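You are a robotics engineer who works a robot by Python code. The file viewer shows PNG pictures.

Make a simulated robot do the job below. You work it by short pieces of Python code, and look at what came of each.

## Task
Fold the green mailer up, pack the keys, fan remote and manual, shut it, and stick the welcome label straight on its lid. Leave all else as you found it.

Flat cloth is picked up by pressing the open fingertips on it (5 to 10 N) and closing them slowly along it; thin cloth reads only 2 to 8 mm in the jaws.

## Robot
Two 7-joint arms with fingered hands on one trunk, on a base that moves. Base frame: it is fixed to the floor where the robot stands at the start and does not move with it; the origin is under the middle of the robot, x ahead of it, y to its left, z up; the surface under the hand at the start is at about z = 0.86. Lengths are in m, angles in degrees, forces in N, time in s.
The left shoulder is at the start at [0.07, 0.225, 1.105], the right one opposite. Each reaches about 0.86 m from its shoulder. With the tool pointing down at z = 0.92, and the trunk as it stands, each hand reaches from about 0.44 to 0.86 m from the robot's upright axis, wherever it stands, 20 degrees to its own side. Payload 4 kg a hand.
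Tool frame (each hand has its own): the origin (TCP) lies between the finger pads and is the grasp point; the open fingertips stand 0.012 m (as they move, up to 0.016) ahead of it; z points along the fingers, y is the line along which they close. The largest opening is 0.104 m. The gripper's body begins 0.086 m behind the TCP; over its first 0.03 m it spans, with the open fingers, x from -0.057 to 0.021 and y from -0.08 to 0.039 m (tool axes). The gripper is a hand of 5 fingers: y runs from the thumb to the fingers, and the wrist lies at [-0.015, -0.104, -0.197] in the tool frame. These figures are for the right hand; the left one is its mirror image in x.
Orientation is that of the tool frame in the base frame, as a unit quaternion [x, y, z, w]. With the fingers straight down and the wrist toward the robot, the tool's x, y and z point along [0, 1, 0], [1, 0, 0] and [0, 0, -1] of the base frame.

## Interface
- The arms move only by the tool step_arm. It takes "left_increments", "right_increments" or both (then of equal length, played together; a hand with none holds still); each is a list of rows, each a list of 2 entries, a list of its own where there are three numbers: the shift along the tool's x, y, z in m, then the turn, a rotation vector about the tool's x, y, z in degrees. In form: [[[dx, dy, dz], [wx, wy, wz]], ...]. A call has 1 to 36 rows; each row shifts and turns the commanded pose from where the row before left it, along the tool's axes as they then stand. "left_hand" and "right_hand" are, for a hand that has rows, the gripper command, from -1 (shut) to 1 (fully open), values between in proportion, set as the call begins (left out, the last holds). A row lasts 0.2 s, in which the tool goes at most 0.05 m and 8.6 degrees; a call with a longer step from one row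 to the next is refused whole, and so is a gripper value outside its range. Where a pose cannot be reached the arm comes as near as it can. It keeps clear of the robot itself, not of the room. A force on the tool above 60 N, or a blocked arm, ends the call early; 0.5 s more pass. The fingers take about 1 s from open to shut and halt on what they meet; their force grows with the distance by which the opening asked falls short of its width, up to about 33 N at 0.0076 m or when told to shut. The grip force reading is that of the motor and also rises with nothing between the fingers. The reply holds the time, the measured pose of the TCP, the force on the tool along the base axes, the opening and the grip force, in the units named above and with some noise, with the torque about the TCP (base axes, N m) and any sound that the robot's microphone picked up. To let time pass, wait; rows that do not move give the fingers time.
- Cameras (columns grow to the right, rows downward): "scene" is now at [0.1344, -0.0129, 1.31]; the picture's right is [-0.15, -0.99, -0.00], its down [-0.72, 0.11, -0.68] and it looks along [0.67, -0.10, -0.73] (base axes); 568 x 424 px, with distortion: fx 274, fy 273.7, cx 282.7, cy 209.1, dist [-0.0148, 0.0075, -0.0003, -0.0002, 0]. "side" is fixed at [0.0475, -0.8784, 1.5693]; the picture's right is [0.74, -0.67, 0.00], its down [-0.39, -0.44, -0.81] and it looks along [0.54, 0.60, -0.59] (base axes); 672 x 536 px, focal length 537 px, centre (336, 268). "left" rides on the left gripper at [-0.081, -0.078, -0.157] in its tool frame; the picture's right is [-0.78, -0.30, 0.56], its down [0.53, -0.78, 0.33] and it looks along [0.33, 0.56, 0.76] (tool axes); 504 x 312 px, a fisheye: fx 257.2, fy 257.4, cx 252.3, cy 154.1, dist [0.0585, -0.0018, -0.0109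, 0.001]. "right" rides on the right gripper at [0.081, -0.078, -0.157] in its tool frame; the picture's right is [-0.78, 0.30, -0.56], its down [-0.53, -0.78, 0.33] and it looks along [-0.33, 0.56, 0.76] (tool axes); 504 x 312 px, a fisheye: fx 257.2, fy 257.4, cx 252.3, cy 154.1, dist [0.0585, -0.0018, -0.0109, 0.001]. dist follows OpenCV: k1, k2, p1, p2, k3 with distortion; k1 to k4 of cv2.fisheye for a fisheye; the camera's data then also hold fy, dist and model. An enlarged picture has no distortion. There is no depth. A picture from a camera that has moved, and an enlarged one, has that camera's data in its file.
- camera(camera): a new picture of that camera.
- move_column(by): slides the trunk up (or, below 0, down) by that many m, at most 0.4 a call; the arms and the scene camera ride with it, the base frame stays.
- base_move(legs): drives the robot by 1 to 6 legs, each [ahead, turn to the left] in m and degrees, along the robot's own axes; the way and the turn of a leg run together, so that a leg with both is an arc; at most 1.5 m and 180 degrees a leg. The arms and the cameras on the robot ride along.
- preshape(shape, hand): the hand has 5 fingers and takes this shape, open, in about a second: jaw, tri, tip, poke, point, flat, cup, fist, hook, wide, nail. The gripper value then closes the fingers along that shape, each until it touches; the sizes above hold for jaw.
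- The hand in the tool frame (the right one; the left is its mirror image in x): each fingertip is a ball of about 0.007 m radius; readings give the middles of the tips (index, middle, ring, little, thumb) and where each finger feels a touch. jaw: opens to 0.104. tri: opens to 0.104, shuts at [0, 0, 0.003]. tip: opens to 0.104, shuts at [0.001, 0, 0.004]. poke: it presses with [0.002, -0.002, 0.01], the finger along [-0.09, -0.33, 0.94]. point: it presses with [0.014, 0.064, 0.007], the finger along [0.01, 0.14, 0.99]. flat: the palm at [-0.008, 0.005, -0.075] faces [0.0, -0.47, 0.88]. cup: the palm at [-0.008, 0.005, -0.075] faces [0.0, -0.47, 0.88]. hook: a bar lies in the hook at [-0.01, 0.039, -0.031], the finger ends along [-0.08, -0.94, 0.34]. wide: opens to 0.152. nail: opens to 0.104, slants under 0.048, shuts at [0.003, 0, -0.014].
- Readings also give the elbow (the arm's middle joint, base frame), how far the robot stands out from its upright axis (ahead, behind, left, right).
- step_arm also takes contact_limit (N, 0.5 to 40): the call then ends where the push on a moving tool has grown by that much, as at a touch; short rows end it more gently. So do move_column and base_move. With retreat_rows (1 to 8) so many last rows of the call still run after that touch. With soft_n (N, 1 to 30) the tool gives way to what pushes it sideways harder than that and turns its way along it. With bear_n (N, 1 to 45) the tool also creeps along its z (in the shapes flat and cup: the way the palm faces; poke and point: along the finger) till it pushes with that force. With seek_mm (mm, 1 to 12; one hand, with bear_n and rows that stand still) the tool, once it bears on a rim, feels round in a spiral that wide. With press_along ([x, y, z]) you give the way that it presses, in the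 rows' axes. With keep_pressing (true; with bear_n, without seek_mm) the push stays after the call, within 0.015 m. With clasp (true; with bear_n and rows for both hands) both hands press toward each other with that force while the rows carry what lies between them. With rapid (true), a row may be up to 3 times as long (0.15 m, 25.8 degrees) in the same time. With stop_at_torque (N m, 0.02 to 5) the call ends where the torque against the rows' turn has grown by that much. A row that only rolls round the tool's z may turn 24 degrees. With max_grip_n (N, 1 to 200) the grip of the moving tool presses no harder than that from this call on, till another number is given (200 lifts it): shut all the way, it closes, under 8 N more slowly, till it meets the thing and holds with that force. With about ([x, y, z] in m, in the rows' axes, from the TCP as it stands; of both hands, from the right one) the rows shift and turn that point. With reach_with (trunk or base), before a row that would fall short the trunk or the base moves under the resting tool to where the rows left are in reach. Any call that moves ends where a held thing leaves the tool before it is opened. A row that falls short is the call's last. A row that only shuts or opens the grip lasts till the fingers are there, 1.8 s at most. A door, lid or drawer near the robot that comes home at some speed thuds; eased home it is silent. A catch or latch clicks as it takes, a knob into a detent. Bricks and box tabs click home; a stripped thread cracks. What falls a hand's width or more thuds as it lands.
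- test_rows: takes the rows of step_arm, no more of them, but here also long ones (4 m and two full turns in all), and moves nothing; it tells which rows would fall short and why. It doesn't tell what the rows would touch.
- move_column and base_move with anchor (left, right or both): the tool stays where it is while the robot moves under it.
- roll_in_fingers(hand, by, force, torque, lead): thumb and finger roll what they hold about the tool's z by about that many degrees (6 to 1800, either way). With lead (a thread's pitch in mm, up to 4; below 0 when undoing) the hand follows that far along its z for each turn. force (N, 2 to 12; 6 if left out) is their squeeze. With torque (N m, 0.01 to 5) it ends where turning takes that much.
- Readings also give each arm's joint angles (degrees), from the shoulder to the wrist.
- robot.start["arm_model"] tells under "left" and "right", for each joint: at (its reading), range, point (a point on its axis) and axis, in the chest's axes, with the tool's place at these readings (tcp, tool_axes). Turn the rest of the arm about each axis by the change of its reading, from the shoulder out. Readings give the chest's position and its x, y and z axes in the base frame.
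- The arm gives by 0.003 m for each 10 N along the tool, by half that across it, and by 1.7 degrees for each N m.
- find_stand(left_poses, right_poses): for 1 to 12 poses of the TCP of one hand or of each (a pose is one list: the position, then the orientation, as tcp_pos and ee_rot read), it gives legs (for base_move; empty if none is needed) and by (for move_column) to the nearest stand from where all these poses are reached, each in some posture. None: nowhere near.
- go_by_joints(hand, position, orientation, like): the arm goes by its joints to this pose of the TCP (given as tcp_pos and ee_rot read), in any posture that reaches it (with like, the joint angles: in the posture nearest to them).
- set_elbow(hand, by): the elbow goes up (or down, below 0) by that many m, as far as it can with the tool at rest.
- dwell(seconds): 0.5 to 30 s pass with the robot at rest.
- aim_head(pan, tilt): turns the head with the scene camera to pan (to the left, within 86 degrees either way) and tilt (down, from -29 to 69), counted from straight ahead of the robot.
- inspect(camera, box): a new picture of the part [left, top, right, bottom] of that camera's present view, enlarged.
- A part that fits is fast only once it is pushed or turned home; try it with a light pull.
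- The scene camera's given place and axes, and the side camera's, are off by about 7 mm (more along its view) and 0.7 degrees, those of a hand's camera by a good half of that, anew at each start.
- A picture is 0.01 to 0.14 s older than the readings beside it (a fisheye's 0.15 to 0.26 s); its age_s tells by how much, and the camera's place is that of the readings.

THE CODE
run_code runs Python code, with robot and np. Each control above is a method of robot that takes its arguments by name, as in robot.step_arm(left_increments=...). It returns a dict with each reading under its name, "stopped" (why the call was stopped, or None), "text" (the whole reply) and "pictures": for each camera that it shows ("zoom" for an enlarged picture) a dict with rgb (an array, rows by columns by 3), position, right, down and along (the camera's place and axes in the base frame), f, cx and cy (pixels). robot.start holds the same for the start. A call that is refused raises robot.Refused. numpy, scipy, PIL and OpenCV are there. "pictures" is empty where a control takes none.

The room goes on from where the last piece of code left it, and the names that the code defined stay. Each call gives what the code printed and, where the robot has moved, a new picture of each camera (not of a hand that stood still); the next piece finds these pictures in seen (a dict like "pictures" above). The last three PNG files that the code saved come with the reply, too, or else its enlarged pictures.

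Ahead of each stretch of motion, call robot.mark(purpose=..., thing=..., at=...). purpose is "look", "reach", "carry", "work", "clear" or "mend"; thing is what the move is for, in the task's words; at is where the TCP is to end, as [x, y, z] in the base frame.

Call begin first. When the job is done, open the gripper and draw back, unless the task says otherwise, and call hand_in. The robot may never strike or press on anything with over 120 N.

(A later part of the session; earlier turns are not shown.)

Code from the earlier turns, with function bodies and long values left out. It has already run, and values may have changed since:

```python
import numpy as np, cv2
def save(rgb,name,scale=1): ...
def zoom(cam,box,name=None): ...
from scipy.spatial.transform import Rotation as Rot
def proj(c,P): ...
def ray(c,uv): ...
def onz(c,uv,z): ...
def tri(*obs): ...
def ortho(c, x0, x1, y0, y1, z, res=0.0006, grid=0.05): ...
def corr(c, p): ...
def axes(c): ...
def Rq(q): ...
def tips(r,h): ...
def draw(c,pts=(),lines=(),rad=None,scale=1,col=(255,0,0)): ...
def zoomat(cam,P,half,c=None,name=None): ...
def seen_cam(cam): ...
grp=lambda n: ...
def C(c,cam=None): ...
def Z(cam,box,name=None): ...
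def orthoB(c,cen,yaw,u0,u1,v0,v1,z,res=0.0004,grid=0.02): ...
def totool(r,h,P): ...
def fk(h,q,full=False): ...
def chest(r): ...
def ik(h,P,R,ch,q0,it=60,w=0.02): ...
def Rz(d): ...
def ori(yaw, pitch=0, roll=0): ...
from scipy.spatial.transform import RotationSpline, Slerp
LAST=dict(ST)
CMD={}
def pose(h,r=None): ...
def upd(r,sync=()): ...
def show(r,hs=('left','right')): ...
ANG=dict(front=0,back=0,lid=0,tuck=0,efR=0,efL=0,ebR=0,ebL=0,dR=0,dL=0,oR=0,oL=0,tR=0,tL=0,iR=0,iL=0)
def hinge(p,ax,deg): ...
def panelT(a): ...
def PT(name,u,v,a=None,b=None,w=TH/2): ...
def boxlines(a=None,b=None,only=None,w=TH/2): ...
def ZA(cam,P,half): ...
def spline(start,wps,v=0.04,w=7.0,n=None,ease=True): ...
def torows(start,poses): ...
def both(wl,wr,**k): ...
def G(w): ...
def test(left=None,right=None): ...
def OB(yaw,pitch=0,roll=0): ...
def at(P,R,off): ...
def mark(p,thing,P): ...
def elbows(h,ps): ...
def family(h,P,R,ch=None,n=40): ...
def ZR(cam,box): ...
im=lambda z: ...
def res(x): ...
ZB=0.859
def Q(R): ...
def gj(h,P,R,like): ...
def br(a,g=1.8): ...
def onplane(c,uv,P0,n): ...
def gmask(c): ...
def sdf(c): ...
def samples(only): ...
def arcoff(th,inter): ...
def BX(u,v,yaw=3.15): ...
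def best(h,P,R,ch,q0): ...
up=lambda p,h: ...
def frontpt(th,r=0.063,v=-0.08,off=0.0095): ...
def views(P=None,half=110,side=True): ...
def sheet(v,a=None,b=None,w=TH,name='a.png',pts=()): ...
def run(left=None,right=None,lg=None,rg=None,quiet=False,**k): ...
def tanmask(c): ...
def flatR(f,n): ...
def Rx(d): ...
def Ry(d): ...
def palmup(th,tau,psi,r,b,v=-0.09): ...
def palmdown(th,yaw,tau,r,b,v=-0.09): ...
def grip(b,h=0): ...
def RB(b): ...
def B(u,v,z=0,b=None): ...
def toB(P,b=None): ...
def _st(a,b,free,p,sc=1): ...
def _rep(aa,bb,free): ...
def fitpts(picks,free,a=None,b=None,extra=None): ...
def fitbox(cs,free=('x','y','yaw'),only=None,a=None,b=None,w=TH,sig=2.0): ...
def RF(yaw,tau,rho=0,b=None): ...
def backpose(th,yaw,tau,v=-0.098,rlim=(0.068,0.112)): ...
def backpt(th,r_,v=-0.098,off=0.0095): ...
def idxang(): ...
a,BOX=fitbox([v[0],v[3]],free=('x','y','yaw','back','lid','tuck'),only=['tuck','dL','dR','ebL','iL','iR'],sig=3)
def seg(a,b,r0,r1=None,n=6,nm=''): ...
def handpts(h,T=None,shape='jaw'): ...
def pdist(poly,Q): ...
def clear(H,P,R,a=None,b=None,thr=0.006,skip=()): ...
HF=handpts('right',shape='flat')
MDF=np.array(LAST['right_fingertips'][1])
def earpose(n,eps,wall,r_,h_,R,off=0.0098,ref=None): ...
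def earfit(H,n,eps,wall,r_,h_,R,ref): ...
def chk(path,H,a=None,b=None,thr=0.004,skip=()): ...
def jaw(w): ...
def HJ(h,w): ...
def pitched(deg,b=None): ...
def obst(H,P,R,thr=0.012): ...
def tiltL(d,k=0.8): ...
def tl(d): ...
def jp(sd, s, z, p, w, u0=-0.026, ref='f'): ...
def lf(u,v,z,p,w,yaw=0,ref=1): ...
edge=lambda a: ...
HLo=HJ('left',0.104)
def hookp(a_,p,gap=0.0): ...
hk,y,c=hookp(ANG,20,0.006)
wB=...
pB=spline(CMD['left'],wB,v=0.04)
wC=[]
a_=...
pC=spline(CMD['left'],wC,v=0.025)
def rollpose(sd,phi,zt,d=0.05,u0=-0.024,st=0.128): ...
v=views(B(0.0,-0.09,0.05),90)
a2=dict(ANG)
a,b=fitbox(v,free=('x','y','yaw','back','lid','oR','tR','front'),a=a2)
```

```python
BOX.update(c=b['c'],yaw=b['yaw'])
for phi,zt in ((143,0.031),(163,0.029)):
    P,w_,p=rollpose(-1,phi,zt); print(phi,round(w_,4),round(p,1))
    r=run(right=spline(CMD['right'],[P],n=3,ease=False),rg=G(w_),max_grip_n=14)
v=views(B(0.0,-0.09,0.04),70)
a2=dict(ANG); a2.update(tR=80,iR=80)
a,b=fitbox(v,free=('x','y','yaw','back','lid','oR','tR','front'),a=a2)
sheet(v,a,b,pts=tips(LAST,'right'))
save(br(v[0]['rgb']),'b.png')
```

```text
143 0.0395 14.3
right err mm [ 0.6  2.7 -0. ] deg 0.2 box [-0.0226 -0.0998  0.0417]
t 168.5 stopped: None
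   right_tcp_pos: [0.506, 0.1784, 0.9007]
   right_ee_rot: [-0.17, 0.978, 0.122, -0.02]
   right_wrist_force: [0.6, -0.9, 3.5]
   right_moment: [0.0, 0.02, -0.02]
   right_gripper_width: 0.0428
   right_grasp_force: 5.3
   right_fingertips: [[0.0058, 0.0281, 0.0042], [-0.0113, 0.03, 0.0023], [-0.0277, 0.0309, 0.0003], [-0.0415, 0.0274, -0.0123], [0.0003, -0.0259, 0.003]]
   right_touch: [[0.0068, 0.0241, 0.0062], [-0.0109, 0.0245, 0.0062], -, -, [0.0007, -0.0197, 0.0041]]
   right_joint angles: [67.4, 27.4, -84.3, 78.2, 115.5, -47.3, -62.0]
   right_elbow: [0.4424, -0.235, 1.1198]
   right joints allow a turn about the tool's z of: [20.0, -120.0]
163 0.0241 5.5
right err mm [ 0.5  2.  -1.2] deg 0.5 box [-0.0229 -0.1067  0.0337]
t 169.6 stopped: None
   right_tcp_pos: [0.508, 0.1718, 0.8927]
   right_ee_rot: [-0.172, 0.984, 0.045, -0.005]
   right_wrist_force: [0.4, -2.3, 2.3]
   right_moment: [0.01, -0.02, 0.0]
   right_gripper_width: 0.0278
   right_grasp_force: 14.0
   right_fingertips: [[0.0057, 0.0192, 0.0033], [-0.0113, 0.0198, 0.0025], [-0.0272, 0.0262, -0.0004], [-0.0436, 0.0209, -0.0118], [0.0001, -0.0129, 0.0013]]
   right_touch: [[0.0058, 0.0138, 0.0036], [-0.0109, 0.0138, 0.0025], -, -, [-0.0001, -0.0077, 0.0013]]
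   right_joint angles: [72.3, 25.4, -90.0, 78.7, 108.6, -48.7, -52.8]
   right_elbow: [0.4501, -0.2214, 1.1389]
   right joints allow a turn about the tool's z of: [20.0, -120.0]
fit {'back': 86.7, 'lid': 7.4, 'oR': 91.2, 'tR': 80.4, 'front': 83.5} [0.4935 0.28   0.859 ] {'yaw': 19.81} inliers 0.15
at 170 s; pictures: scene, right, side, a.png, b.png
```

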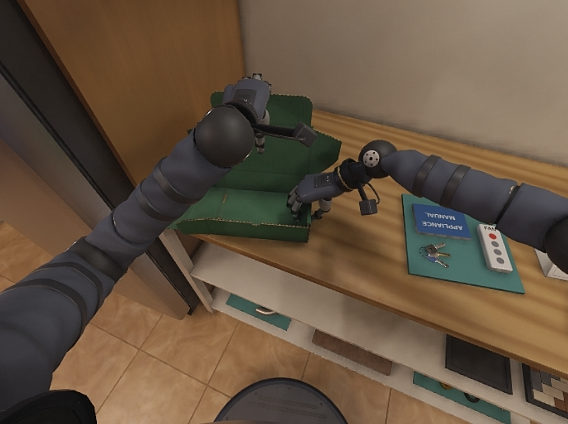

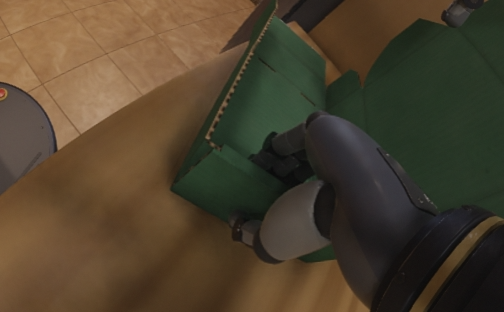

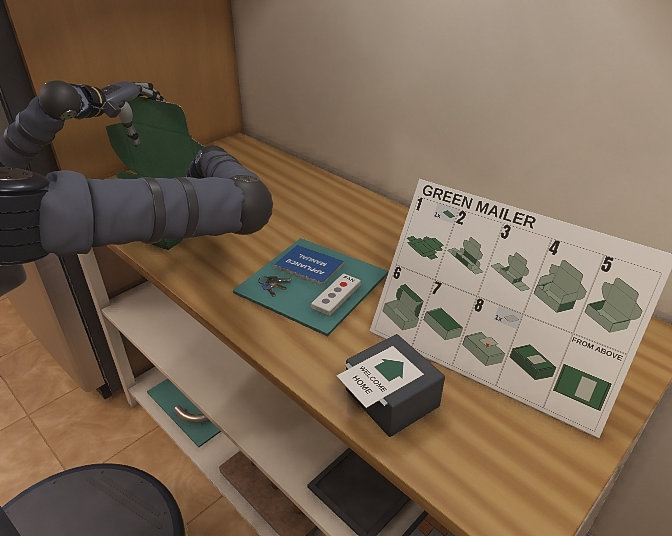

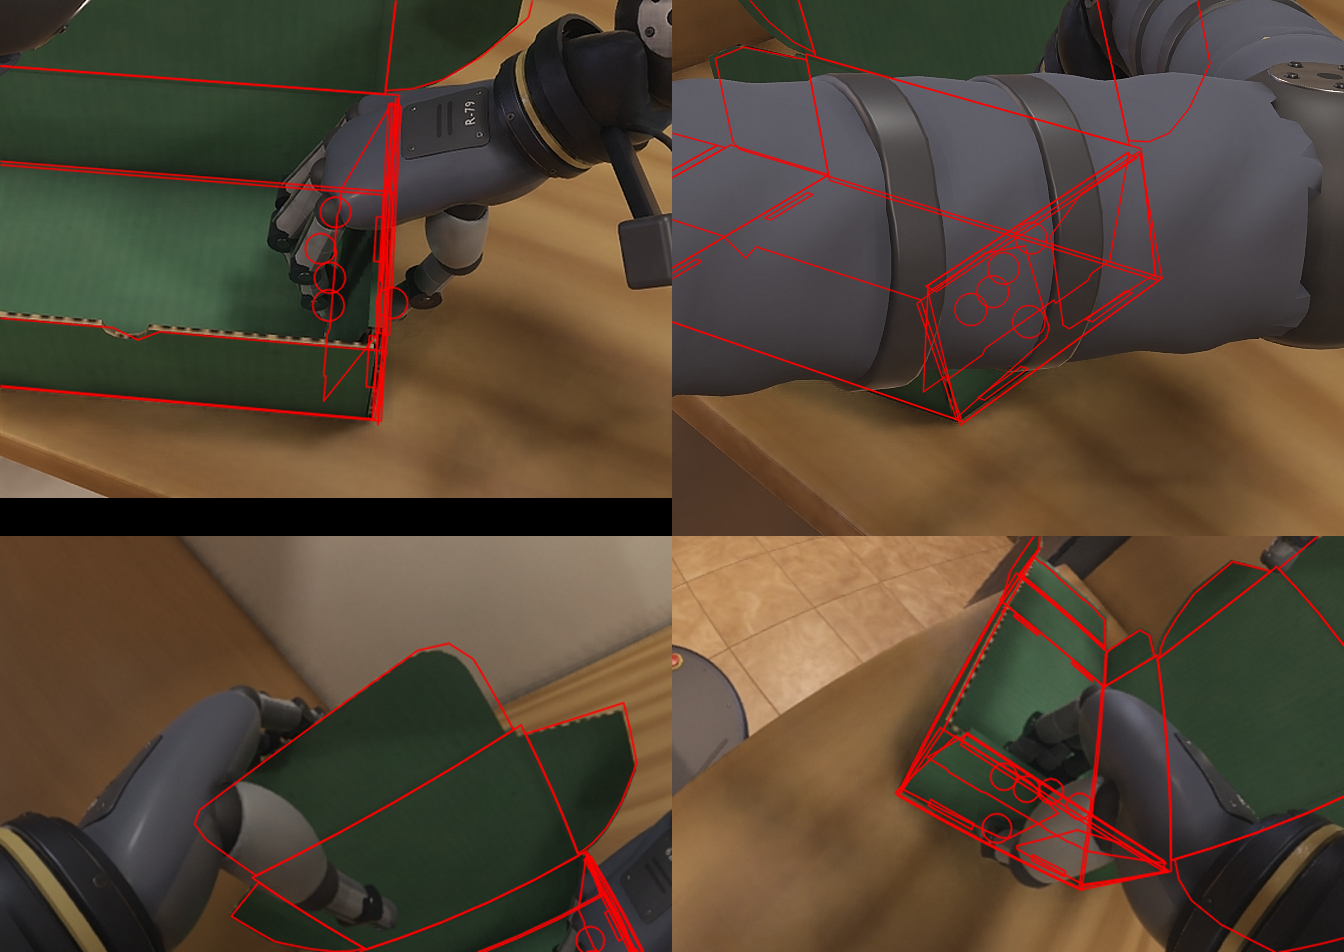

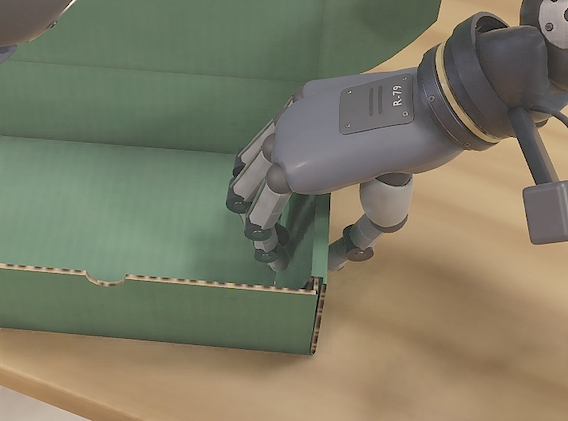

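```python
P=(B(-0.024,-0.1148,0.031),OB(90,0))
r=run(right=spline(CMD['right'],[P],n=3,ease=False)+[P]*3,rg=-1,max_grip_n=24)
v=views(B(0.0,-0.10,0.04),60)
a2=dict(ANG); a2.update(tR=88,iR=90,oR=90)
a,b=fitbox(v,free=('x','y','yaw','back','lid','front'),a=a2)
save(br(v[0]['rgb']),'b.png')
z=Z('right',[140,90,330,250]); save(br(z['rgb']),'c.png')
```

```text
right err mm [ 0.3  0.5 -0.3] deg 0.2 box [-0.0235 -0.1144  0.0307]
t 173.7 stopped: None
   right_tcp_pos: [0.51, 0.1643, 0.8897]
   right_ee_rot: [-0.171, 0.985, -0.001, 0.001]
   right_wrist_force: [1.6, -0.5, 2.6]
   right_mean force: [0.01, -0.49, 2.69]
   right_moment: [0.04, 0.02, 0.02]
   right_gripper_width: 0.013
   right_grasp_force: 24.2
   right_fingertips: [[0.0059, 0.0105, 0.0026], [-0.0112, 0.0118, 0.0023], [-0.0266, 0.0129, -0.001], [-0.0424, 0.0134, -0.0113], [0.0, -0.0073, -0.0002]]
   right_touch: [[0.0064, 0.0071, 0.0027], [-0.0106, 0.0073, 0.0027], [-0.0265, 0.0075, -0.0008], [-0.042, 0.0071, -0.0121], [-0.0004, -0.002, 0.0005]]
   right_joint angles: [75.6, 24.0, -93.8, 78.6, 106.0, -50.1, -48.3]
   right_elbow: [0.457, -0.2139, 1.1557]
   right joints allow a turn about the tool's z of: [20.0, -120.0]
fit {'back': 86.0, 'lid': 7.7, 'front': 84.4} [0.4924 0.2786 0.859 ] {'yaw': 19.65} inliers 0.15
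at 176 s; pictures: scene, right, side, b.png, c.png
```

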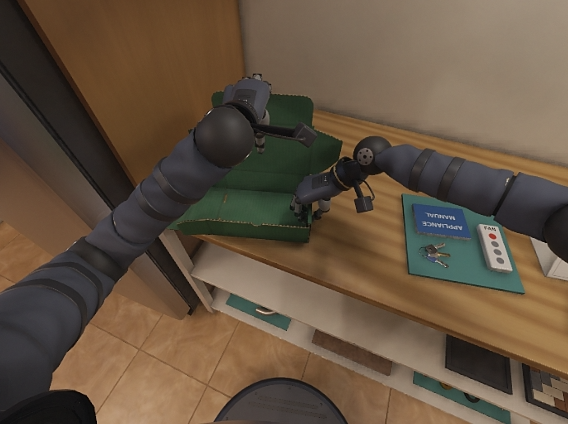

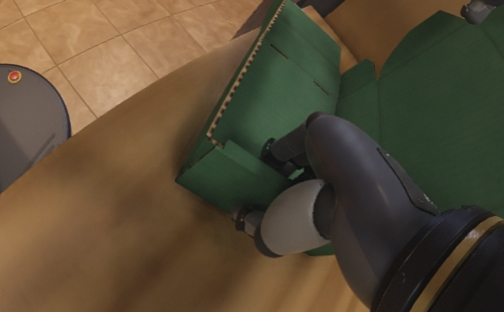

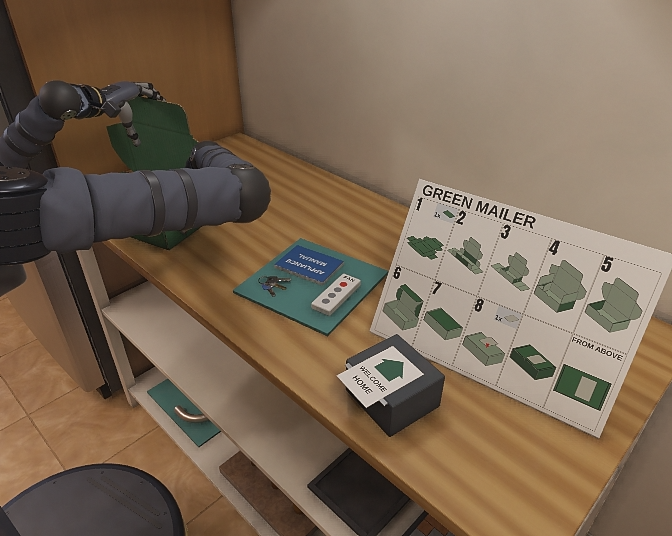

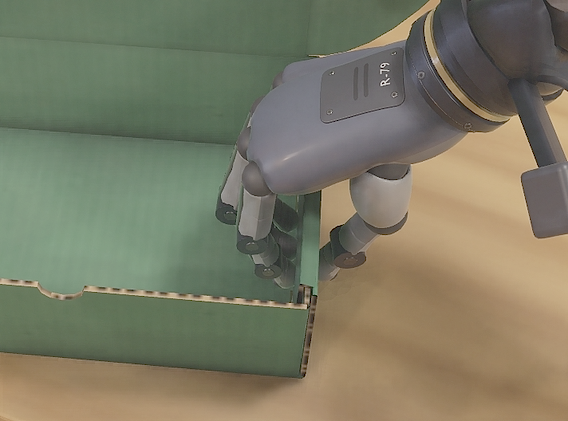

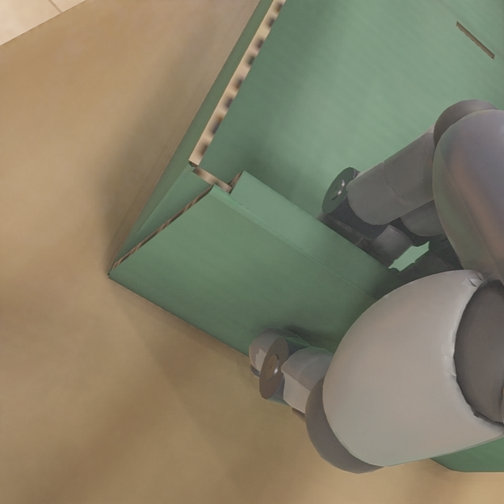

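```python
r=run(right=[CMD['right']]*5,bear_n=22)
print(r['text'][-300:])
z=Z('right',[140,90,330,250]); save(br(z['rgb']),'c.png')
z=ZA('scene',B(-0.04,-0.11,0.04),45); save(br(z['rgb']),'b.png')
```

```text
right err mm [-0.4  2.  -1.1] deg 0.6 box [-0.0237 -0.1128  0.0299]
t 178.9 stopped: None
   right_tcp_pos: [0.5093, 0.1658, 0.8889]
   right_ee_rot: [-0.172, 0.985, 0.003, 0.004]
   right_wrist_force: [-0.2, -3.1, 19.8]
   right_mean force: [-0.77, -1.96, 16.0]
   right_moment: [0.05, -0.02, 0.12]
   right_gripper_width: 0.0118
   right_grasp_force: 24.1
   right_fingertips: [[0.0059, 0.0105, 0.0026], [-0.0107, 0.0111, 0.0031], [-0.0274, 0.0119, -0.0019], [-0.0422, 0.0122, -0.0115], [0.0011, -0.0062, -0.0001]]
   right_touch: [[0.0054, 0.0056, 0.0037], [-0.0111, 0.0057, 0.0036], [-0.0272, 0.0064, -0.0012], [-0.0415, 0.0073, -0.0121], [0.0012, -0.003, 0.0016]]
   right_joint angles: [75.0, 23.8, -93.4, 78.0, 105.9, -49.8, -49.1]
   right_elbow: [0.4559, -0.2111, 1.1517]
   right joints allow a turn about the tool's z of: [20.0, -90.0]
.0, -90.0]
trunk travel left (down, up): [-0.729, 0.211]
robot x, y, heading: [0.001, 0.0013, 17.4]
stands out: [0.664, 0.27, 0.419, 0.41]
chest position: [-0.0019, -0.0005, 1.2343]
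chest axes: [[0.9531, 0.3028, 0.0025], [-0.3028, 0.9531, 0.0005], [-0.0022, -0.0013, 1.0]]
head pan, tilt: [8.1, 51.9]
at 179 s; pictures: scene, side, c.png, b.png
```

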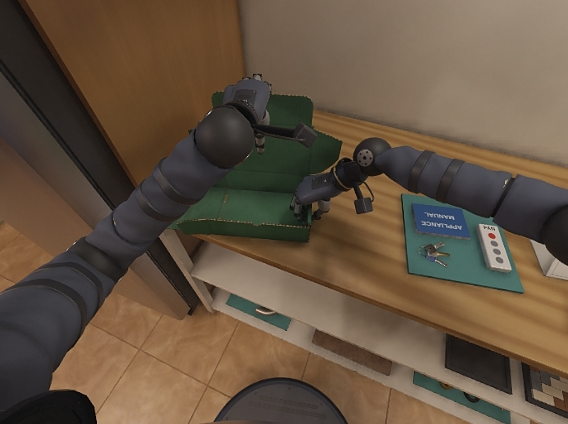

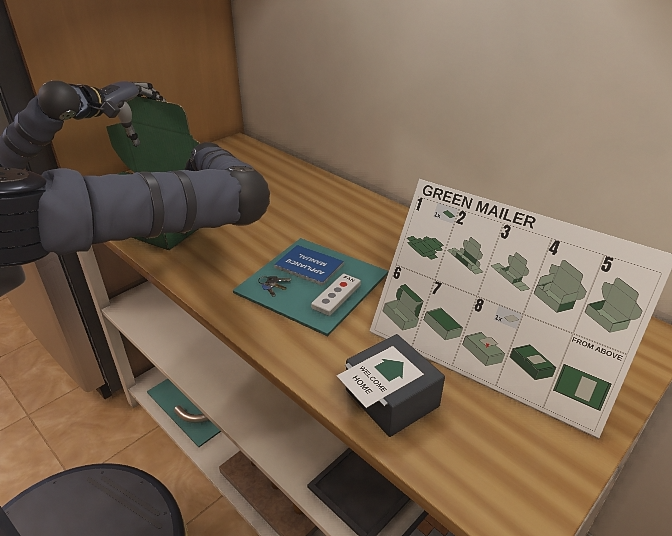

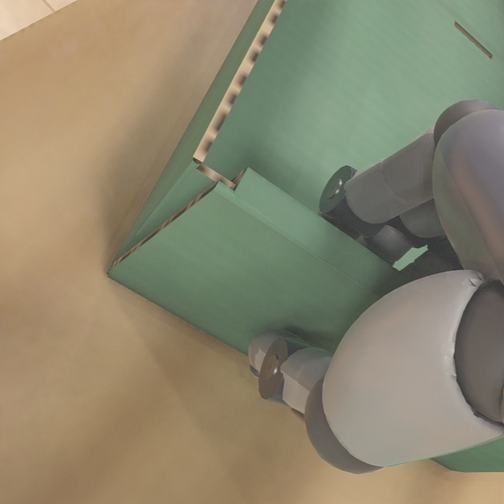

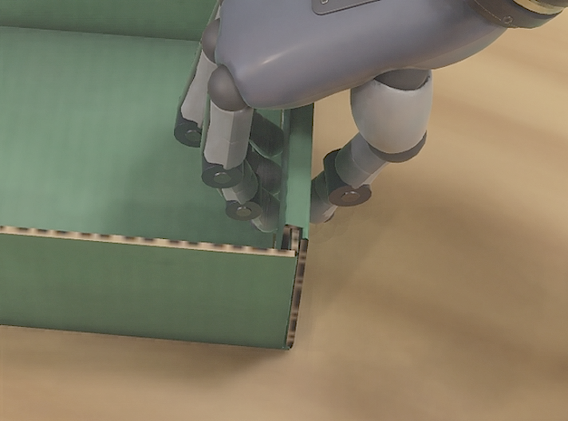

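```python
Pq=B(-0.07,-0.114,0.078)
zs=ZA('scene',Pq,18); zr=Z('right',[195,120,255,180])
a2=dict(ANG); a2.update(oR=90,tR=58,iR=121,front=84.5,back=86,efR=90,ebR=90)
i1=draw(zs,lines=boxlines(a2,only=('oR','tR','iR','front'),w=0)); i2=draw(zr,lines=boxlines(a2,only=('oR','tR','iR','front'),w=0))
save(br(zs['rgb']),'b.png'); save(br(zr['rgb']),'c.png')
h=max(i1.shape[0],i2.shape[0]); save(np.hstack([np.pad(i,((0,h-i.shape[0]),(0,0),(0,0))) for i in (i1,i2)]),'a.png')
print(LAST['right_wrist_force'])
```

```text
[-0.2, -3.1, 19.8]
at 182 s; pictures: b.png, c.png, a.png
```

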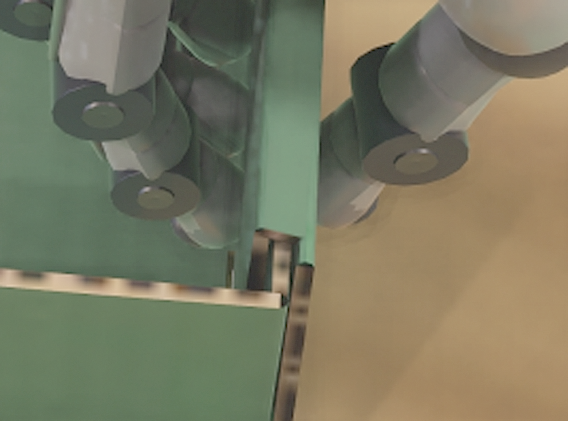

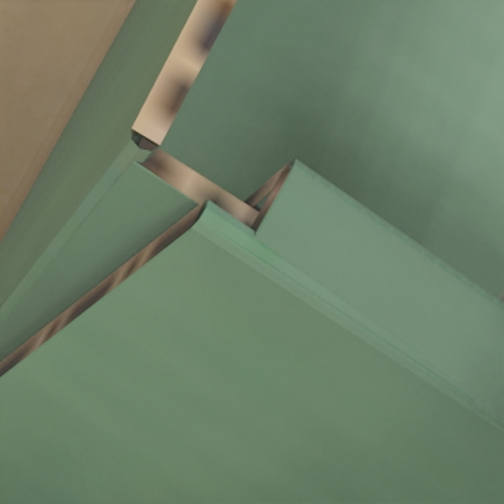

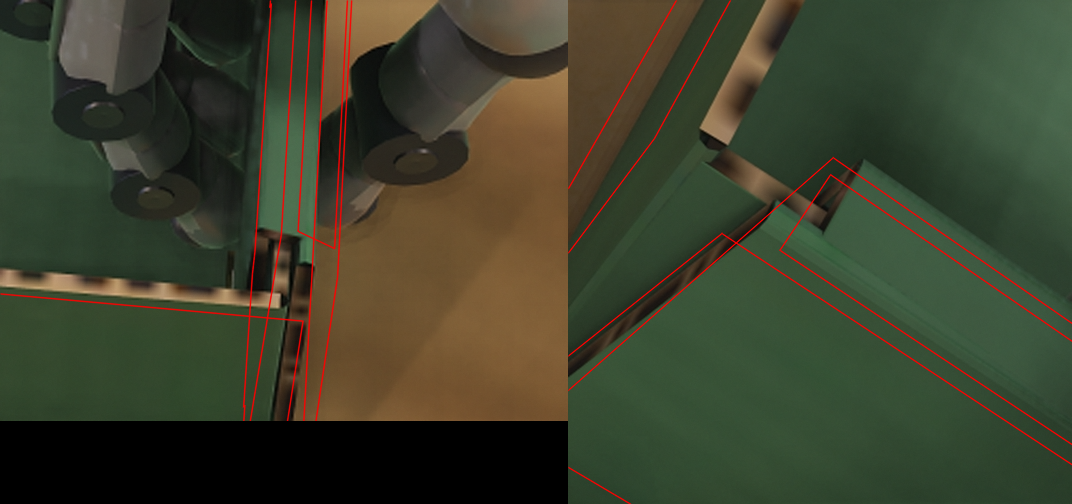

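```python
for n,u1,u2 in (('inner',(257,229),(296,160)),('outer',(303,237),(256,231)),('wall',(314,265),(207,201))):
    t=tri((zs,u1),(zr,u2)); print(n,t if isinstance(t,tuple) else '', np.round(toB(t[0] if isinstance(t,tuple) else t),4))
HR=handpts('right'); pR,RR=pose('right'); WR=pR+HR[0]@RR.T
def handgap(H,P,R):
    W=P+H[0]@R.T; D=np.linalg.norm(W[:,None]-WR[None],axis=2)-H[1][:,None]-HR[1][None]; i,j=np.unravel_index(D.argmin(),D.shape); return H[2][i],HR[2][j],round(D.min()*1000,1)
wl_=0.06; Hl=HJ('left',wl_); IDX=jaw(wl_)[0]*[-1,1,1]
for yaw in (0,-12,-25):
  for p in (25,35):
    P=at(B(-0.064,-0.1105,0.0905),OB(yaw,p),IDX); print(yaw,p,handgap(Hl,*P),clear(Hl,*P,a2,thr=0.012))
```

```text
inner (array([0.46303152, 0.15434156, 0.93657386]), [0.0002, 0.0002]) [-0.0711 -0.1081  0.0776]
outer (array([0.46514443, 0.14794832, 0.93566294]), [0.0002, 0.0002]) [-0.0713 -0.1148  0.0767]
wall (array([0.46083903, 0.14480946, 0.93697446]), [0.0007, 0.0007]) [-0.0764 -0.1163  0.078 ]
0 25 ('mid', 'palm', np.float64(6.0)) {'efR': ('idx', 8.1), 'oR': ('idx', 7.0), 'tR': ('idx', 1.4), 'iR': ('idx', 2.1)}
0 35 ('mid', 'palm', np.float64(10.4)) {'efR': ('idx', 8.1), 'oR': ('idx', 7.0), 'tR': ('idx', 1.4), 'iR': ('idx', 2.1)}
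-12 25 ('mid', 'palm', np.float64(2.9)) {'efR': ('idx', 8.1), 'oR': ('idx', 7.0), 'tR': ('idx', 1.4), 'iR': ('idx', 2.1)}
-12 35 ('ring', 'idxP', np.float64(6.2)) {'efR': ('idx', 8.1), 'oR': ('idx', 7.0), 'tR': ('idx', 1.4), 'iR': ('idx', 2.1)}
-25 25 ('ring', 'idxP', np.float64(-3.1)) {'efR': ('idx', 8.1), 'oR': ('idx', 7.0), 'tR': ('idx', 1.4), 'iR': ('idx', 2.1)}
-25 35 ('ring', 'idxP', np.float64(-1.3)) {'efR': ('idx', 8.1), 'oR': ('idx', 7.0), 'tR': ('idx', 1.4), 'iR': ('idx', 2.1)}
at 182 s; pictures: none, as the robot has not moved
```

```python
tp=at(B(-0.0645,-0.1103,0.0925),OB(2,38),IDX); print(handgap(Hl,*tp))
wD=[lf(0.112,0.0,0.30,34,wl_),lf(0.10,-0.003,0.322,34,wl_),lf(0.035,-0.012,0.322,35,wl_),lf(-0.045,-0.06,0.22,37,wl_,1),at(B(-0.072,-0.109,0.125),OB(2,38),IDX),tp]
# first rows with the jaw still wide: lift off the lid
p0=CMD['left']; w0=[(p0[0]+RB(BOX)@np.array([0.018,0,0.018]),p0[1]),(p0[0]+RB(BOX)@np.array([0.018,0,0.045]),p0[1]),(p0[0]+RB(BOX)@np.array([-0.06,-0.01,0.05]),p0[1]),at(B(-0.05,-0.06,0.22),OB(1,37),IDX),at(B(-0.074,-0.109,0.125),OB(2,38),IDX),tp]
pD=spline(p0,w0,v=0.035); print(len(pD))
a4=dict(a2); a4.update(lid=2,tuck=0,tR=80,iR=100)
for i,P in enumerate(pD): print(i,np.round(toB(P[0]),3),clear(HLo if i<6 else Hl,*P,a4,thr=0.008),handgap(Hl,*P) if i>8 else '')
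print(robot.test_rows(left_increments=torows(CMD['left'],pD))['text'])
```

```text
('mid', 'palm', np.float64(12.2))
15
0 [ 0.063 -0.001  0.259] {'tuck': ('idx', 2.4)} 
1 [ 0.07  -0.001  0.283] {} 
2 [ 0.065 -0.002  0.299] {} 
3 [ 0.031 -0.005  0.301] {} 
4 [-0.005 -0.01   0.302] {} 
5 [-0.027 -0.018  0.295] {} 
6 [-0.047 -0.027  0.273] {} 
7 [-0.064 -0.037  0.243] {} 
8 [-0.077 -0.049  0.213] {} 
9 [-0.086 -0.063  0.187] {} ('idx', 'palm', np.float64(72.4))
10 [-0.095 -0.08   0.161] {} ('idx', 'palm', np.float64(46.6))
11 [-0.102 -0.096  0.135] {} ('idx', 'palm', np.float64(27.4))
12 [-0.105 -0.104  0.107] {} ('idx', 'palm', np.float64(19.8))
13 [-0.1   -0.105  0.083] {} ('mid', 'palm', np.float64(15.4))
14 [-0.096 -0.105  0.072] {'tR': ('idx', 5.1), 'iR': ('idx', 6.4)} ('mid', 'palm', np.float64(12.2))
every row is in reach
left fingertips at the last pose, as now bent (base frame): [[0.484, 0.16, 0.964], [0.48, 0.178, 0.963], [0.472, 0.193, 0.966], [0.453, 0.202, 0.978], [0.395, 0.131, 0.892]]
at 184 s; pictures: scene, side
```

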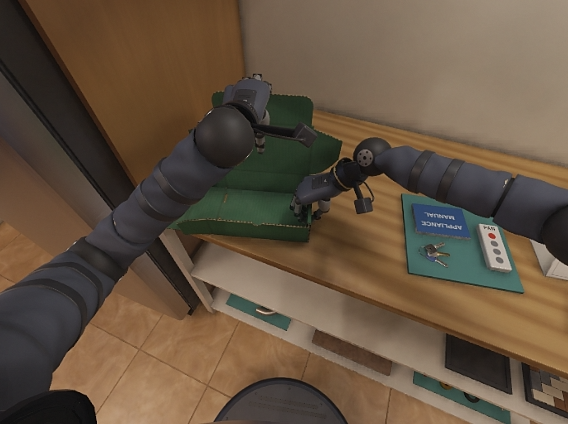

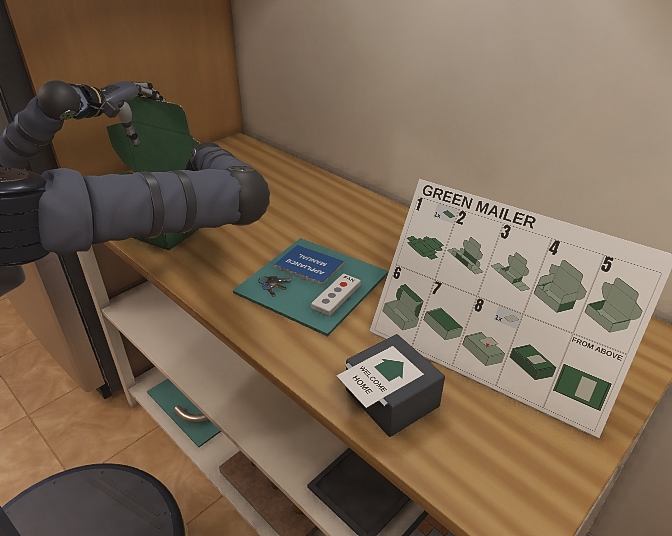

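```python
IDX=np.array([-0.0061,0.058,0.003])
tp=at(B(-0.064,-0.1103,0.0935),OB(2,33),IDX); print(handgap(HLo,*tp),clear(HLo,*tp,a4,thr=0.03))
w0=w0[:3]+[at(B(-0.04,-0.06,0.23),OB(1,33),IDX),at(B(-0.073,-0.109,0.13),OB(2,33),IDX),tp]
pD=spline(p0,w0,v=0.035); chk(pD[1:],HLo,a4,thr=0.008)
mark('reach','top of the right side wall',tp[0])
r=run(left=pD)
print(np.round(toB(tips(LAST,'left')),4),LAST['right_wrist_force'])
zs=ZA('scene',B(-0.06,-0.11,0.08),30); save(br(zs['rgb']),'b.png')
zl=ZA('left',B(-0.06,-0.11,0.08),45); save(br(zl['rgb']),'c.png')
zr=Z('right',[170,80,290,200]); save(br(zr['rgb']),'d.png')
```

```text
('mid', 'idxP', np.float64(12.1)) {'front': ('mid', 17.7), 'efR': ('idx', 11.6), 'oR': ('idx', 10.4), 'tR': ('idx', 6.6), 'iR': ('idx', 7.9), 'table': ('th', 22.1)}
13 [-0.114 -0.106  0.064] {'tR': ('idx', 6.6), 'iR': ('idx', 7.9)}
left err mm [-0.4  0.9 -1.3] deg 0.3 box [-0.1145 -0.105   0.0631]
t 187.7 stopped: None
   left_tcp_pos: [0.4211, 0.1427, 0.9221]
   left_ee_rot: [0.539, 0.793, 0.232, 0.16]
   left_wrist_force: [-0.4, 0.4, -0.1]
   left_moment: [-0.02, 0.01, 0.03]
   left_gripper_width: 0.0953
   left_grasp_force: 0.1
   left_fingertips: [[-0.0064, 0.058, 0.0015], [0.0104, 0.0594, 0.0042], [0.0278, 0.0599, 0.0001], [0.0429, 0.0563, -0.0174], [-0.0013, -0.0608, 0.0015]]
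   left_joint angles: [23.7, 17.3, -73.3, 122.0, -40.3, -93.8, 70.3]
   left_elbow: [0.1041, 0.3506, 0.9405]
   left joints allow a turn about the tool's z of: [290.0, -50.0]
[[-0.0647 -0.1096  0.0932]
 [-0.0627 -0.0927  0.0917]
 [-0.0651 -0.0754  0.0953]
 [-0.0781 -0.0607  0.108 ]
 [-0.1648 -0.1082  0.0289]] [-0.6, -2.7, 21.2]
at 189 s; pictures: scene, left, side, b.png, c.png, d.png
```

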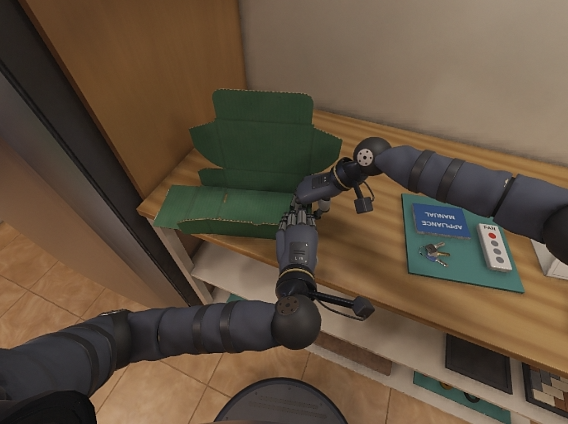

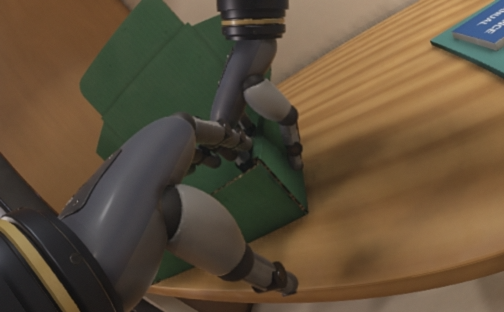

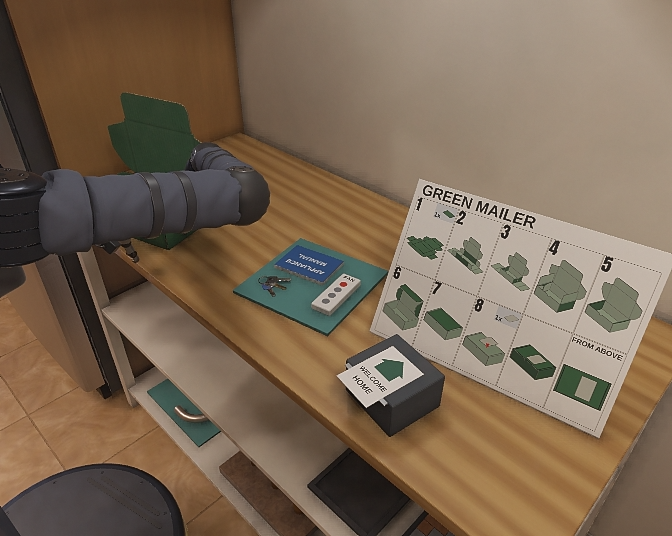

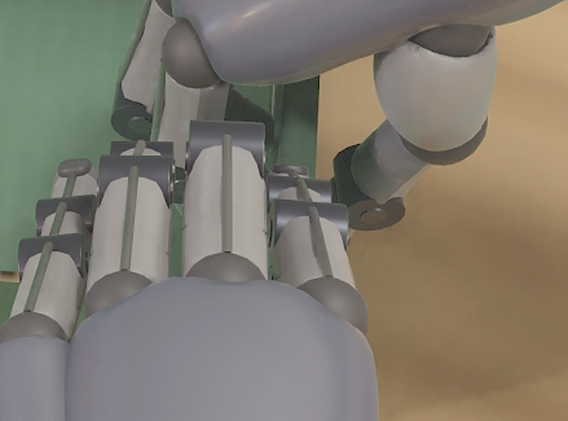

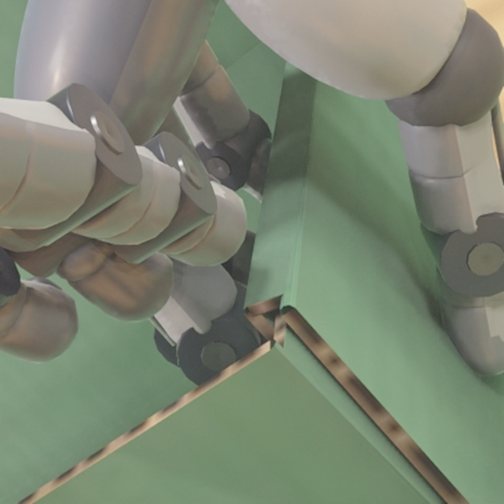

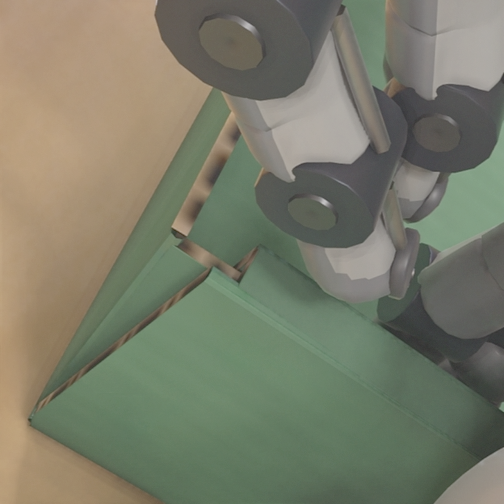

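```python
CMD['left']=pose('left'); P=CMD['left']; P1=(P[0]+RB(BOX)@np.array([0,-0.001,-0.004]),P[1])
mark('work','top of the right side wall, pressed home',P1[0]-[0,0,0.004])
dn_=[float(x) for x in P[1].T@np.array([0,0,-1.])]
r=run(left=[P1]+[P1]*6,bear_n=18,press_along=dn_)
print({k:v for k,v in r.items() if 'sound' in k or 'heard' in k}); print(list(r.keys()))
print(np.round(toB(tips(LAST,'left')),4),LAST['right_wrist_force'],LAST['right_gripper_width'])
zl=ZA('left',B(-0.06,-0.11,0.08),45); save(br(zl['rgb']),'c.png')
zr=Z('right',[170,80,290,200]); save(br(zr['rgb']),'d.png')
```

```text
left err mm [ -0.9  -1.2 -12.7] deg 2.3 box [-0.1158 -0.1068  0.0464]
t 190.5 stopped: None
   left_tcp_pos: [0.4205, 0.1406, 0.9054]
   left_ee_rot: [0.536, 0.789, 0.245, 0.175]
   left_wrist_force: [-1.6, -0.2, 16.6]
   left_mean force: [-2.33, -0.95, 10.16]
   left_moment: [0.28, -0.87, -0.05]
   left_gripper_width: 0.0981
   left_grasp_force: 0.0
   left_fingertips: [[-0.0059, 0.0642, -0.0005], [0.0104, 0.0594, 0.0042], [0.0278, 0.0599, 0.0001], [0.0429, 0.0563, -0.0174], [-0.0001, -0.06, 0.0012]]
   left_touch: [[-0.0055, 0.0614, 0.0038], -, -, -, -]
   left_joint angles: [22.0, 18.0, -74.7, 119.0, -44.4, -90.4, 74.3]
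   left_elbow: [0.0944, 0.3524, 0.9397]
   left joints allow a turn about the tool's z of: [270.0, -60.0]
   heard: click, click
{'heard': 'click, click'}
['stopped', 'text', 'time_s', 'left_tcp_pos', 'left_ee_rot', 'left_wrist_force', 'left_mean force', 'left_moment', 'left_gripper_width', 'left_grasp_force', 'left_shape', 'left_fingertips', 'left_touch', 'left_joint angles', 'left_elbow', 'right_tcp_pos', 'right_ee_rot', 'right_wrist_force', 'right_mean force', 'right_moment', 'right_gripper_width', 'right_grasp_force', 'right_shape', 'right_fingertips', 'right_touch', 'right_joint angles', 'right_elbow', "left joints allow a turn about the tool's z of", 'trunk travel left (down, up)', 'robot x, y, heading', 'stands out', 'chest position', 'chest axes', 'head pan, tilt', 'heard', 'pictures']
[[-0.0634 -0.1105  0.0837]
 [-0.0651 -0.0944  0.0769]
 [-0.0676 -0.077   0.0803]
 [-0.0811 -0.0622  0.0924]
 [-0.1642 -0.1089  0.011 ]] [1.2, -0.7, 18.2] 0.0122
at 190 s; pictures: scene, left, side, c.png, d.png
```

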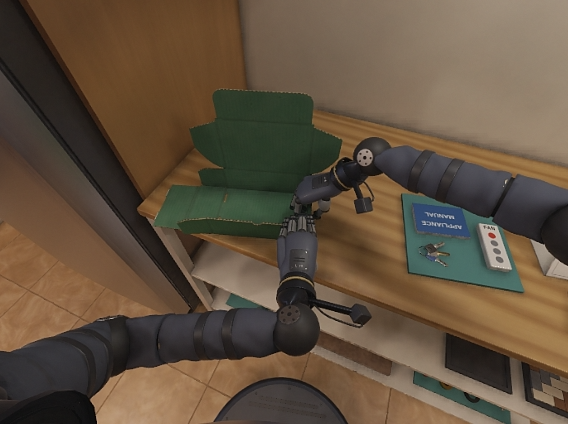

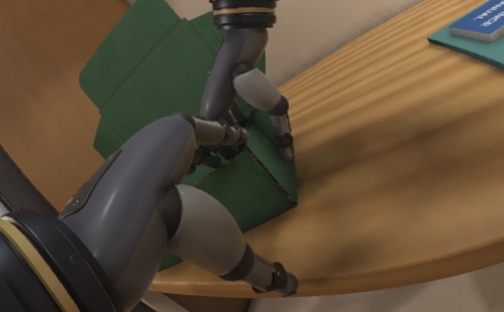

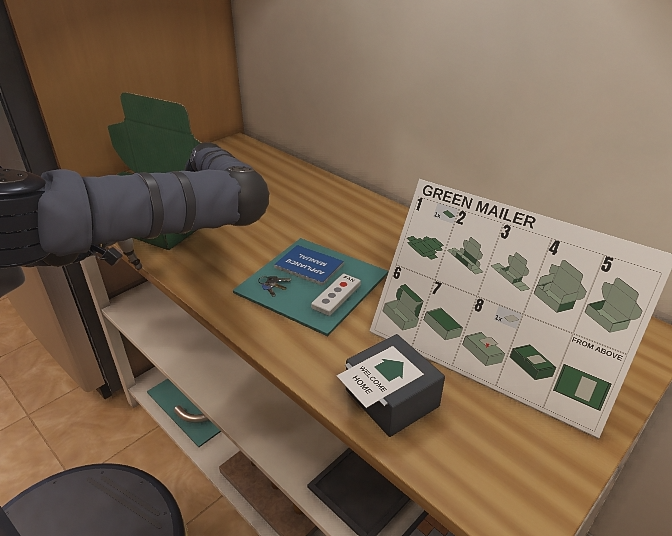

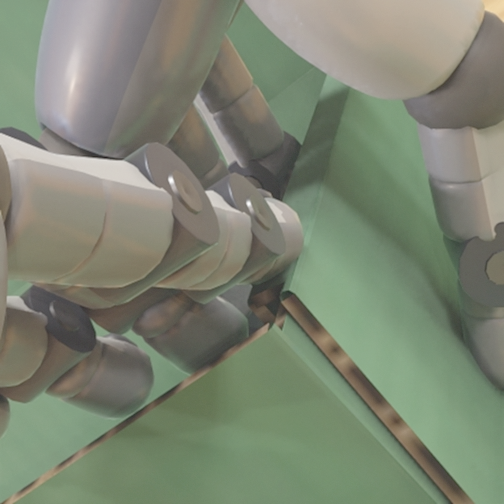

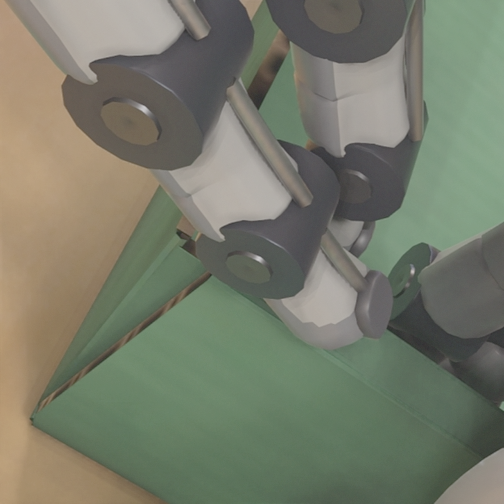

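```python
ANG.update(oR=90,tR=90,iR=90,front=87,back=87,lid=6,tuck=0,efR=90,ebR=90)
Mt=np.diag([-1.,1,1]); Mb=np.diag([1.,-1,1])
def mirR(R,b=None): Z_=Rz((b or BOX)['yaw']); return Z_@Mb@Z_.T@R@Mt
def LF(yaw,tau,rho=0,b=None): return mirR(RF(yaw,tau,rho,b),b)
MDL=MDF*[-1,1,1]; HFL=(HF[0]*[-1,1,1],HF[1],HF[2])
BOX0=dict(BOX); BN=dict(c=np.array([0.480,0.10,ZB]),yaw=27.0)
BOX.update(BN)
ch=chest(LAST); q=np.array(LAST['left_joint angles'])
def ikrep(h,P,q,tag=''):
    q,e,ae,pts=ik(h,P[0],P[1],ch,q); print(tag,np.round(P[0],3),'e',round(e*1000,1),round(ae,1),np.round(q).astype(int),'elb',np.round(pts[3],2),'wr',np.round(pts[5],2)); return q
for eps,y,rho in [(-8,95,85),(45,95,85),(95,98,90),(120,102,92),(148,108,95)]:
    p,a_,c=earfit(HFL,'efL',eps,87,0.050,0.036,LF(y,33,rho),MDL); q=ikrep('left',p,q,f'ef{eps}'); print('    ',c)
ANG['efL']=75
for eps,y,rho in [(0,90,85),(45,85,85),(95,76,82),(120,70,82),(148,63,84)]:
    p,a_,c=earfit(HFL,'ebL',eps,87,0.050,0.036,LF(y,33,rho),MDL); q=ikrep('left',p,q,f'eb{eps}'); print('    ',c)
ANG['efL']=-8
for P,t in ((at(B(-0.05,0.30,-0.016),LF(80,12,0),MDL),'ready'),(at(B(-0.05,0.25,-0.016),LF(80,12,0),MDL),'under'),(at(B(-0.014,0.122,0.127),LF(89,0,0),MDL),'up'),(jp(1,0.066,0.104,44,0.073),'roll'),((B(-0.0,0.1148,0.031),OB(-90,0)),'pinch')): q=ikrep('left',P,q,t)
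qr=ikrep('right',(B(-0.024,-0.105,0.017),OB(90,-3)),np.array(LAST['right_joint angles']),'hold')
BOX.update(BOX0)
c=C(seen_cam('scene'),'scene'); print('fridge foot',onz(c,(190,312),0.0),'cabinet',onz(c,(140,208),ZB))
```

```text
ef-8 [0.223 0.234 0.944] e 0.0 0.0 [ 23  60 -43 111 117 -75  14] elb [-0.01  0.53  1.08] wr [0.28 0.43 1.04]
     {'efL': ('mid', -0.2)}
ef45 [0.274 0.256 0.947] e 0.0 0.0 [ 31  54 -45 100 117 -82  14] elb [0.03 0.52 1.07] wr [0.33 0.45 1.04]
     {'efL': ('idx', -0.2), 'oL': ('ring', 13.2), 'tL': ('lit', 12.1), 'iL': ('lit', 9.1)}
ef95 [0.314 0.237 0.953] e 0.0 0.0 [ 38  47 -49  92 118 -85  18] elb [0.08 0.5  1.06] wr [0.38 0.43 1.04]
     {'efL': ('idx', 0.1), 'oL': ('lit', 10.2), 'tL': ('lit', 16.9), 'table': ('lit', 13.2)}
ef120 [0.326 0.221 0.955] e 0.0 0.0 [ 42  43 -53  89 118 -86  18] elb [0.1  0.49 1.05] wr [0.4  0.41 1.04]
     {'base': ('ring', 14.4), 'efL': ('idx', -0.2), 'oL': ('lit', 10.2), 'table': ('lit', 13.2)}
ef148 [0.33  0.201 0.957] e 0.0 0.0 [ 46  39 -58  86 120 -88  19] elb [0.13 0.48 1.06] wr [0.42 0.39 1.04]
     {'base': ('lit', 13.4), 'efL': ('idx', -0.2), 'oL': ('lit', 9.6), 'table': ('lit', 12.6)}
eb0 [0.394 0.319 0.945] e 0.0 0.0 [ 49  41 -51  67 118 -91   6] elb [0.13 0.49 1.07] wr [0.43 0.52 1.04]
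     {'ebL': ('idx', -0.1), 'dL': ('th', 19.3), 'oL': ('ring', 15.9), 'tL': ('ring', 20.0), 'iL': ('lit', 17.6), 'table': ('lit', 9.9)}
eb45 [0.36  0.289 0.947] e 0.0 0.0 [ 38  47 -43  84 115 -83  15] elb [0.07 0.5  1.06] wr [0.38 0.49 1.04]
     {'ebL': ('idx', -0.2), 'oL': ('ring', 13.0), 'tL': ('lit', 13.9), 'iL': ('lit', 8.9), 'table': ('lit', 11.9)}
eb95 [0.35  0.231 0.945] e 0.0 0.0 [ 28  48 -38 100 107 -70  27] elb [0.04 0.5  1.04] wr [0.34 0.43 1.05]
     {'ebL': ('idx', 0.2), 'oL': ('lit', 10.4), 'tL': ('lit', 16.8), 'table': ('lit', 13.4)}
eb120 [0.362 0.2   0.945] e 0.0 0.0 [ 25  46 -38 105  99 -64  36] elb [0.04 0.49 1.02] wr [0.34 0.4  1.05]
     {'base': ('ring', 14.3), 'ebL': ('idx', -0.0), 'oL': ('lit', 10.3), 'table': ('lit', 13.3)}
eb148 [0.387 0.175 0.947] e 0.0 0.0 [ 24  42 -38 108  91 -58  48] elb [0.04 0.47 1.01] wr [0.33 0.37 1.05]
     {'base': ('lit', 11.6), 'efL': ('lit', 19.1), 'ebL': ('idx', 0.2), 'oL': ('lit', 9.4), 'table': ('lit', 12.4)}
ready [0.233 0.416 0.794] e 0.0 0.0 [-21  50   5  98 104 -65 -86] elb [-0.14  0.46  1.03] wr [0.15 0.55 0.95]
under [0.256 0.371 0.794] e 0.0 0.0 [-18  46   1 103  96 -63 -79] elb [-0.13  0.44  1.01] wr [0.17 0.5  0.95]
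up [0.364 0.272 0.918] e 0.0 0.0 [  8  42 -14 108  99 -67 -63] elb [-0.02  0.46  0.99] wr [0.29 0.44 1.04]
roll [0.411 0.177 0.936] e 0.0 0.0 [ 10  25 -17 104 100 -63 -68] elb [0.02 0.39 0.94] wr [0.33 0.37 1.  ]
pinch [0.428 0.202 0.89 ] e 0.0 0.0 [ 43  35 -54 103  72 -69 -30] elb [0.13 0.46 1.04] wr [0.39 0.3  1.09]
hold [ 0.506 -0.004  0.876] e 0.0 0.0 [ 59  46 -74  93  99 -66 -63] elb [ 0.4  -0.34  1.12] wr [ 0.56 -0.08  1.08]
fridge foot [0.31960043 0.6750757  0.        ] cabinet [0.36460797 0.59100119 0.859     ]
at 190 s; pictures: none, as the robot has not moved
```

```python
v=views(B(0.0,0.02,0.05),120)
a,b=fitbox(v,free=('x','y','yaw','back','lid','front','efL','ebL'))
BOX.update(c=b['c'],yaw=b['yaw']); ANG.update(a); BOX0=dict(BOX)
pR,RR=pose('right'); CMD['right']=(pR+np.array([0,0,-0.0055]),RR)
gR=toB(pR); gRR=Rz(-BOX['yaw'])@RR; print(gR)
def rhold(b_,dz=0.0015): return (B(*gR,b=b_)+[0,0,dz],Rz(b_['yaw'])@gRR)
def bint(k): return dict(c=BOX0['c']*(1-k)+BN['c']*k,yaw=BOX0['yaw']*(1-k)+BN['yaw']*k)
N=20; ks=[0,0,0,0]+list((1-np.cos(np.pi*np.arange(1,11)/10))/2)+[1]*(N-14)
pr=[rhold(bint(k)) for k in ks]
p0=CMD['left']
BOX.update(BN); pre=at(B(-0.150,0.165,0.055),LF(95,33,85),MDL); BOX.update(BOX0)
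Rm=Slerp([0,1],Rot.from_matrix([p0[1],pre[1]]))
wl=[(p0[0]+RB(BOX)@np.array([-0.004,0,0.028]),p0[1]),(p0[0]+RB(BOX)@np.array([-0.06,0.01,0.06]),Rm(0.15).as_matrix()),(np.array([0.26,0.16,1.0]),Rm(0.55).as_matrix()),pre]
pl=spline(p0,wl,v=0.04,w=7.5,n=N); print(len(pl))
if len(pl)>N: ks+= [1]*(len(pl)-N); pr+=[pr[-1]]*(len(pl)-N)
for i,(P,k) in enumerate(zip(pl,ks)):
    c=clear(HLo,*P,ANG,bint(k),thr=0.025)
    if c: print(i,np.round(P[0],3),c)
print(clear(HFL,*pre,ANG,BN,thr=0.05),obst(HR,*pr[-1],0.04))
print(robot.test_rows(left_increments=torows(CMD['left'],pl),right_increments=torows(CMD['right'],pr))['text'])
```

```text
fit {'back': 87.5, 'lid': 3.8, 'front': 87.2, 'efL': -7.3, 'ebL': -0.6} [0.4912 0.2811 0.859 ] {'yaw': 19.16} inliers 0.26
[-0.0207436  -0.11491402  0.0294    ]
20
0 [0.42  0.14  0.914] {'front': ('mid', 10.2), 'efR': ('idx', 4.5), 'oR': ('idx', 2.3), 'tR': ('idx', 0.1), 'iR': ('idx', 1.6), 'table': ('th', 11.1)}
1 [0.414 0.139 0.935] {'front': ('mid', 22.5), 'efR': ('idx', 23.9), 'oR': ('idx', 21.3), 'tR': ('idx', 19.6), 'iR': ('idx', 21.1)}
{'efL': ('ring', 46.0)} {}
left hand would fall short: row 6, 7, 8, 9, 10, 11, 12, 13, 14, 15, 16, 17 (row 6: joint 4 at its end (1 is at the shoulder); short by 0.01 m and 3.0 degrees; another posture of the arm reaches the last pose; with reach_with the robot looks for a place from which the rows are in reach)
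left fingertips at the last pose, as now bent (base frame): [[0.231, 0.18, 0.941], [0.222, 0.19, 0.928], [0.223, 0.201, 0.914], [0.23, 0.223, 0.909], [0.142, 0.249, 0.994]]
right fingertips at the last pose, as now bent (base frame): [[0.502, -0.006, 0.883], [0.517, 0.002, 0.883], [0.531, 0.01, 0.887], [0.544, 0.017, 0.898], [0.516, -0.02, 0.885]]
at 190 s; pictures: scene, side, 596_zoom.png, 600_zoom.png
```

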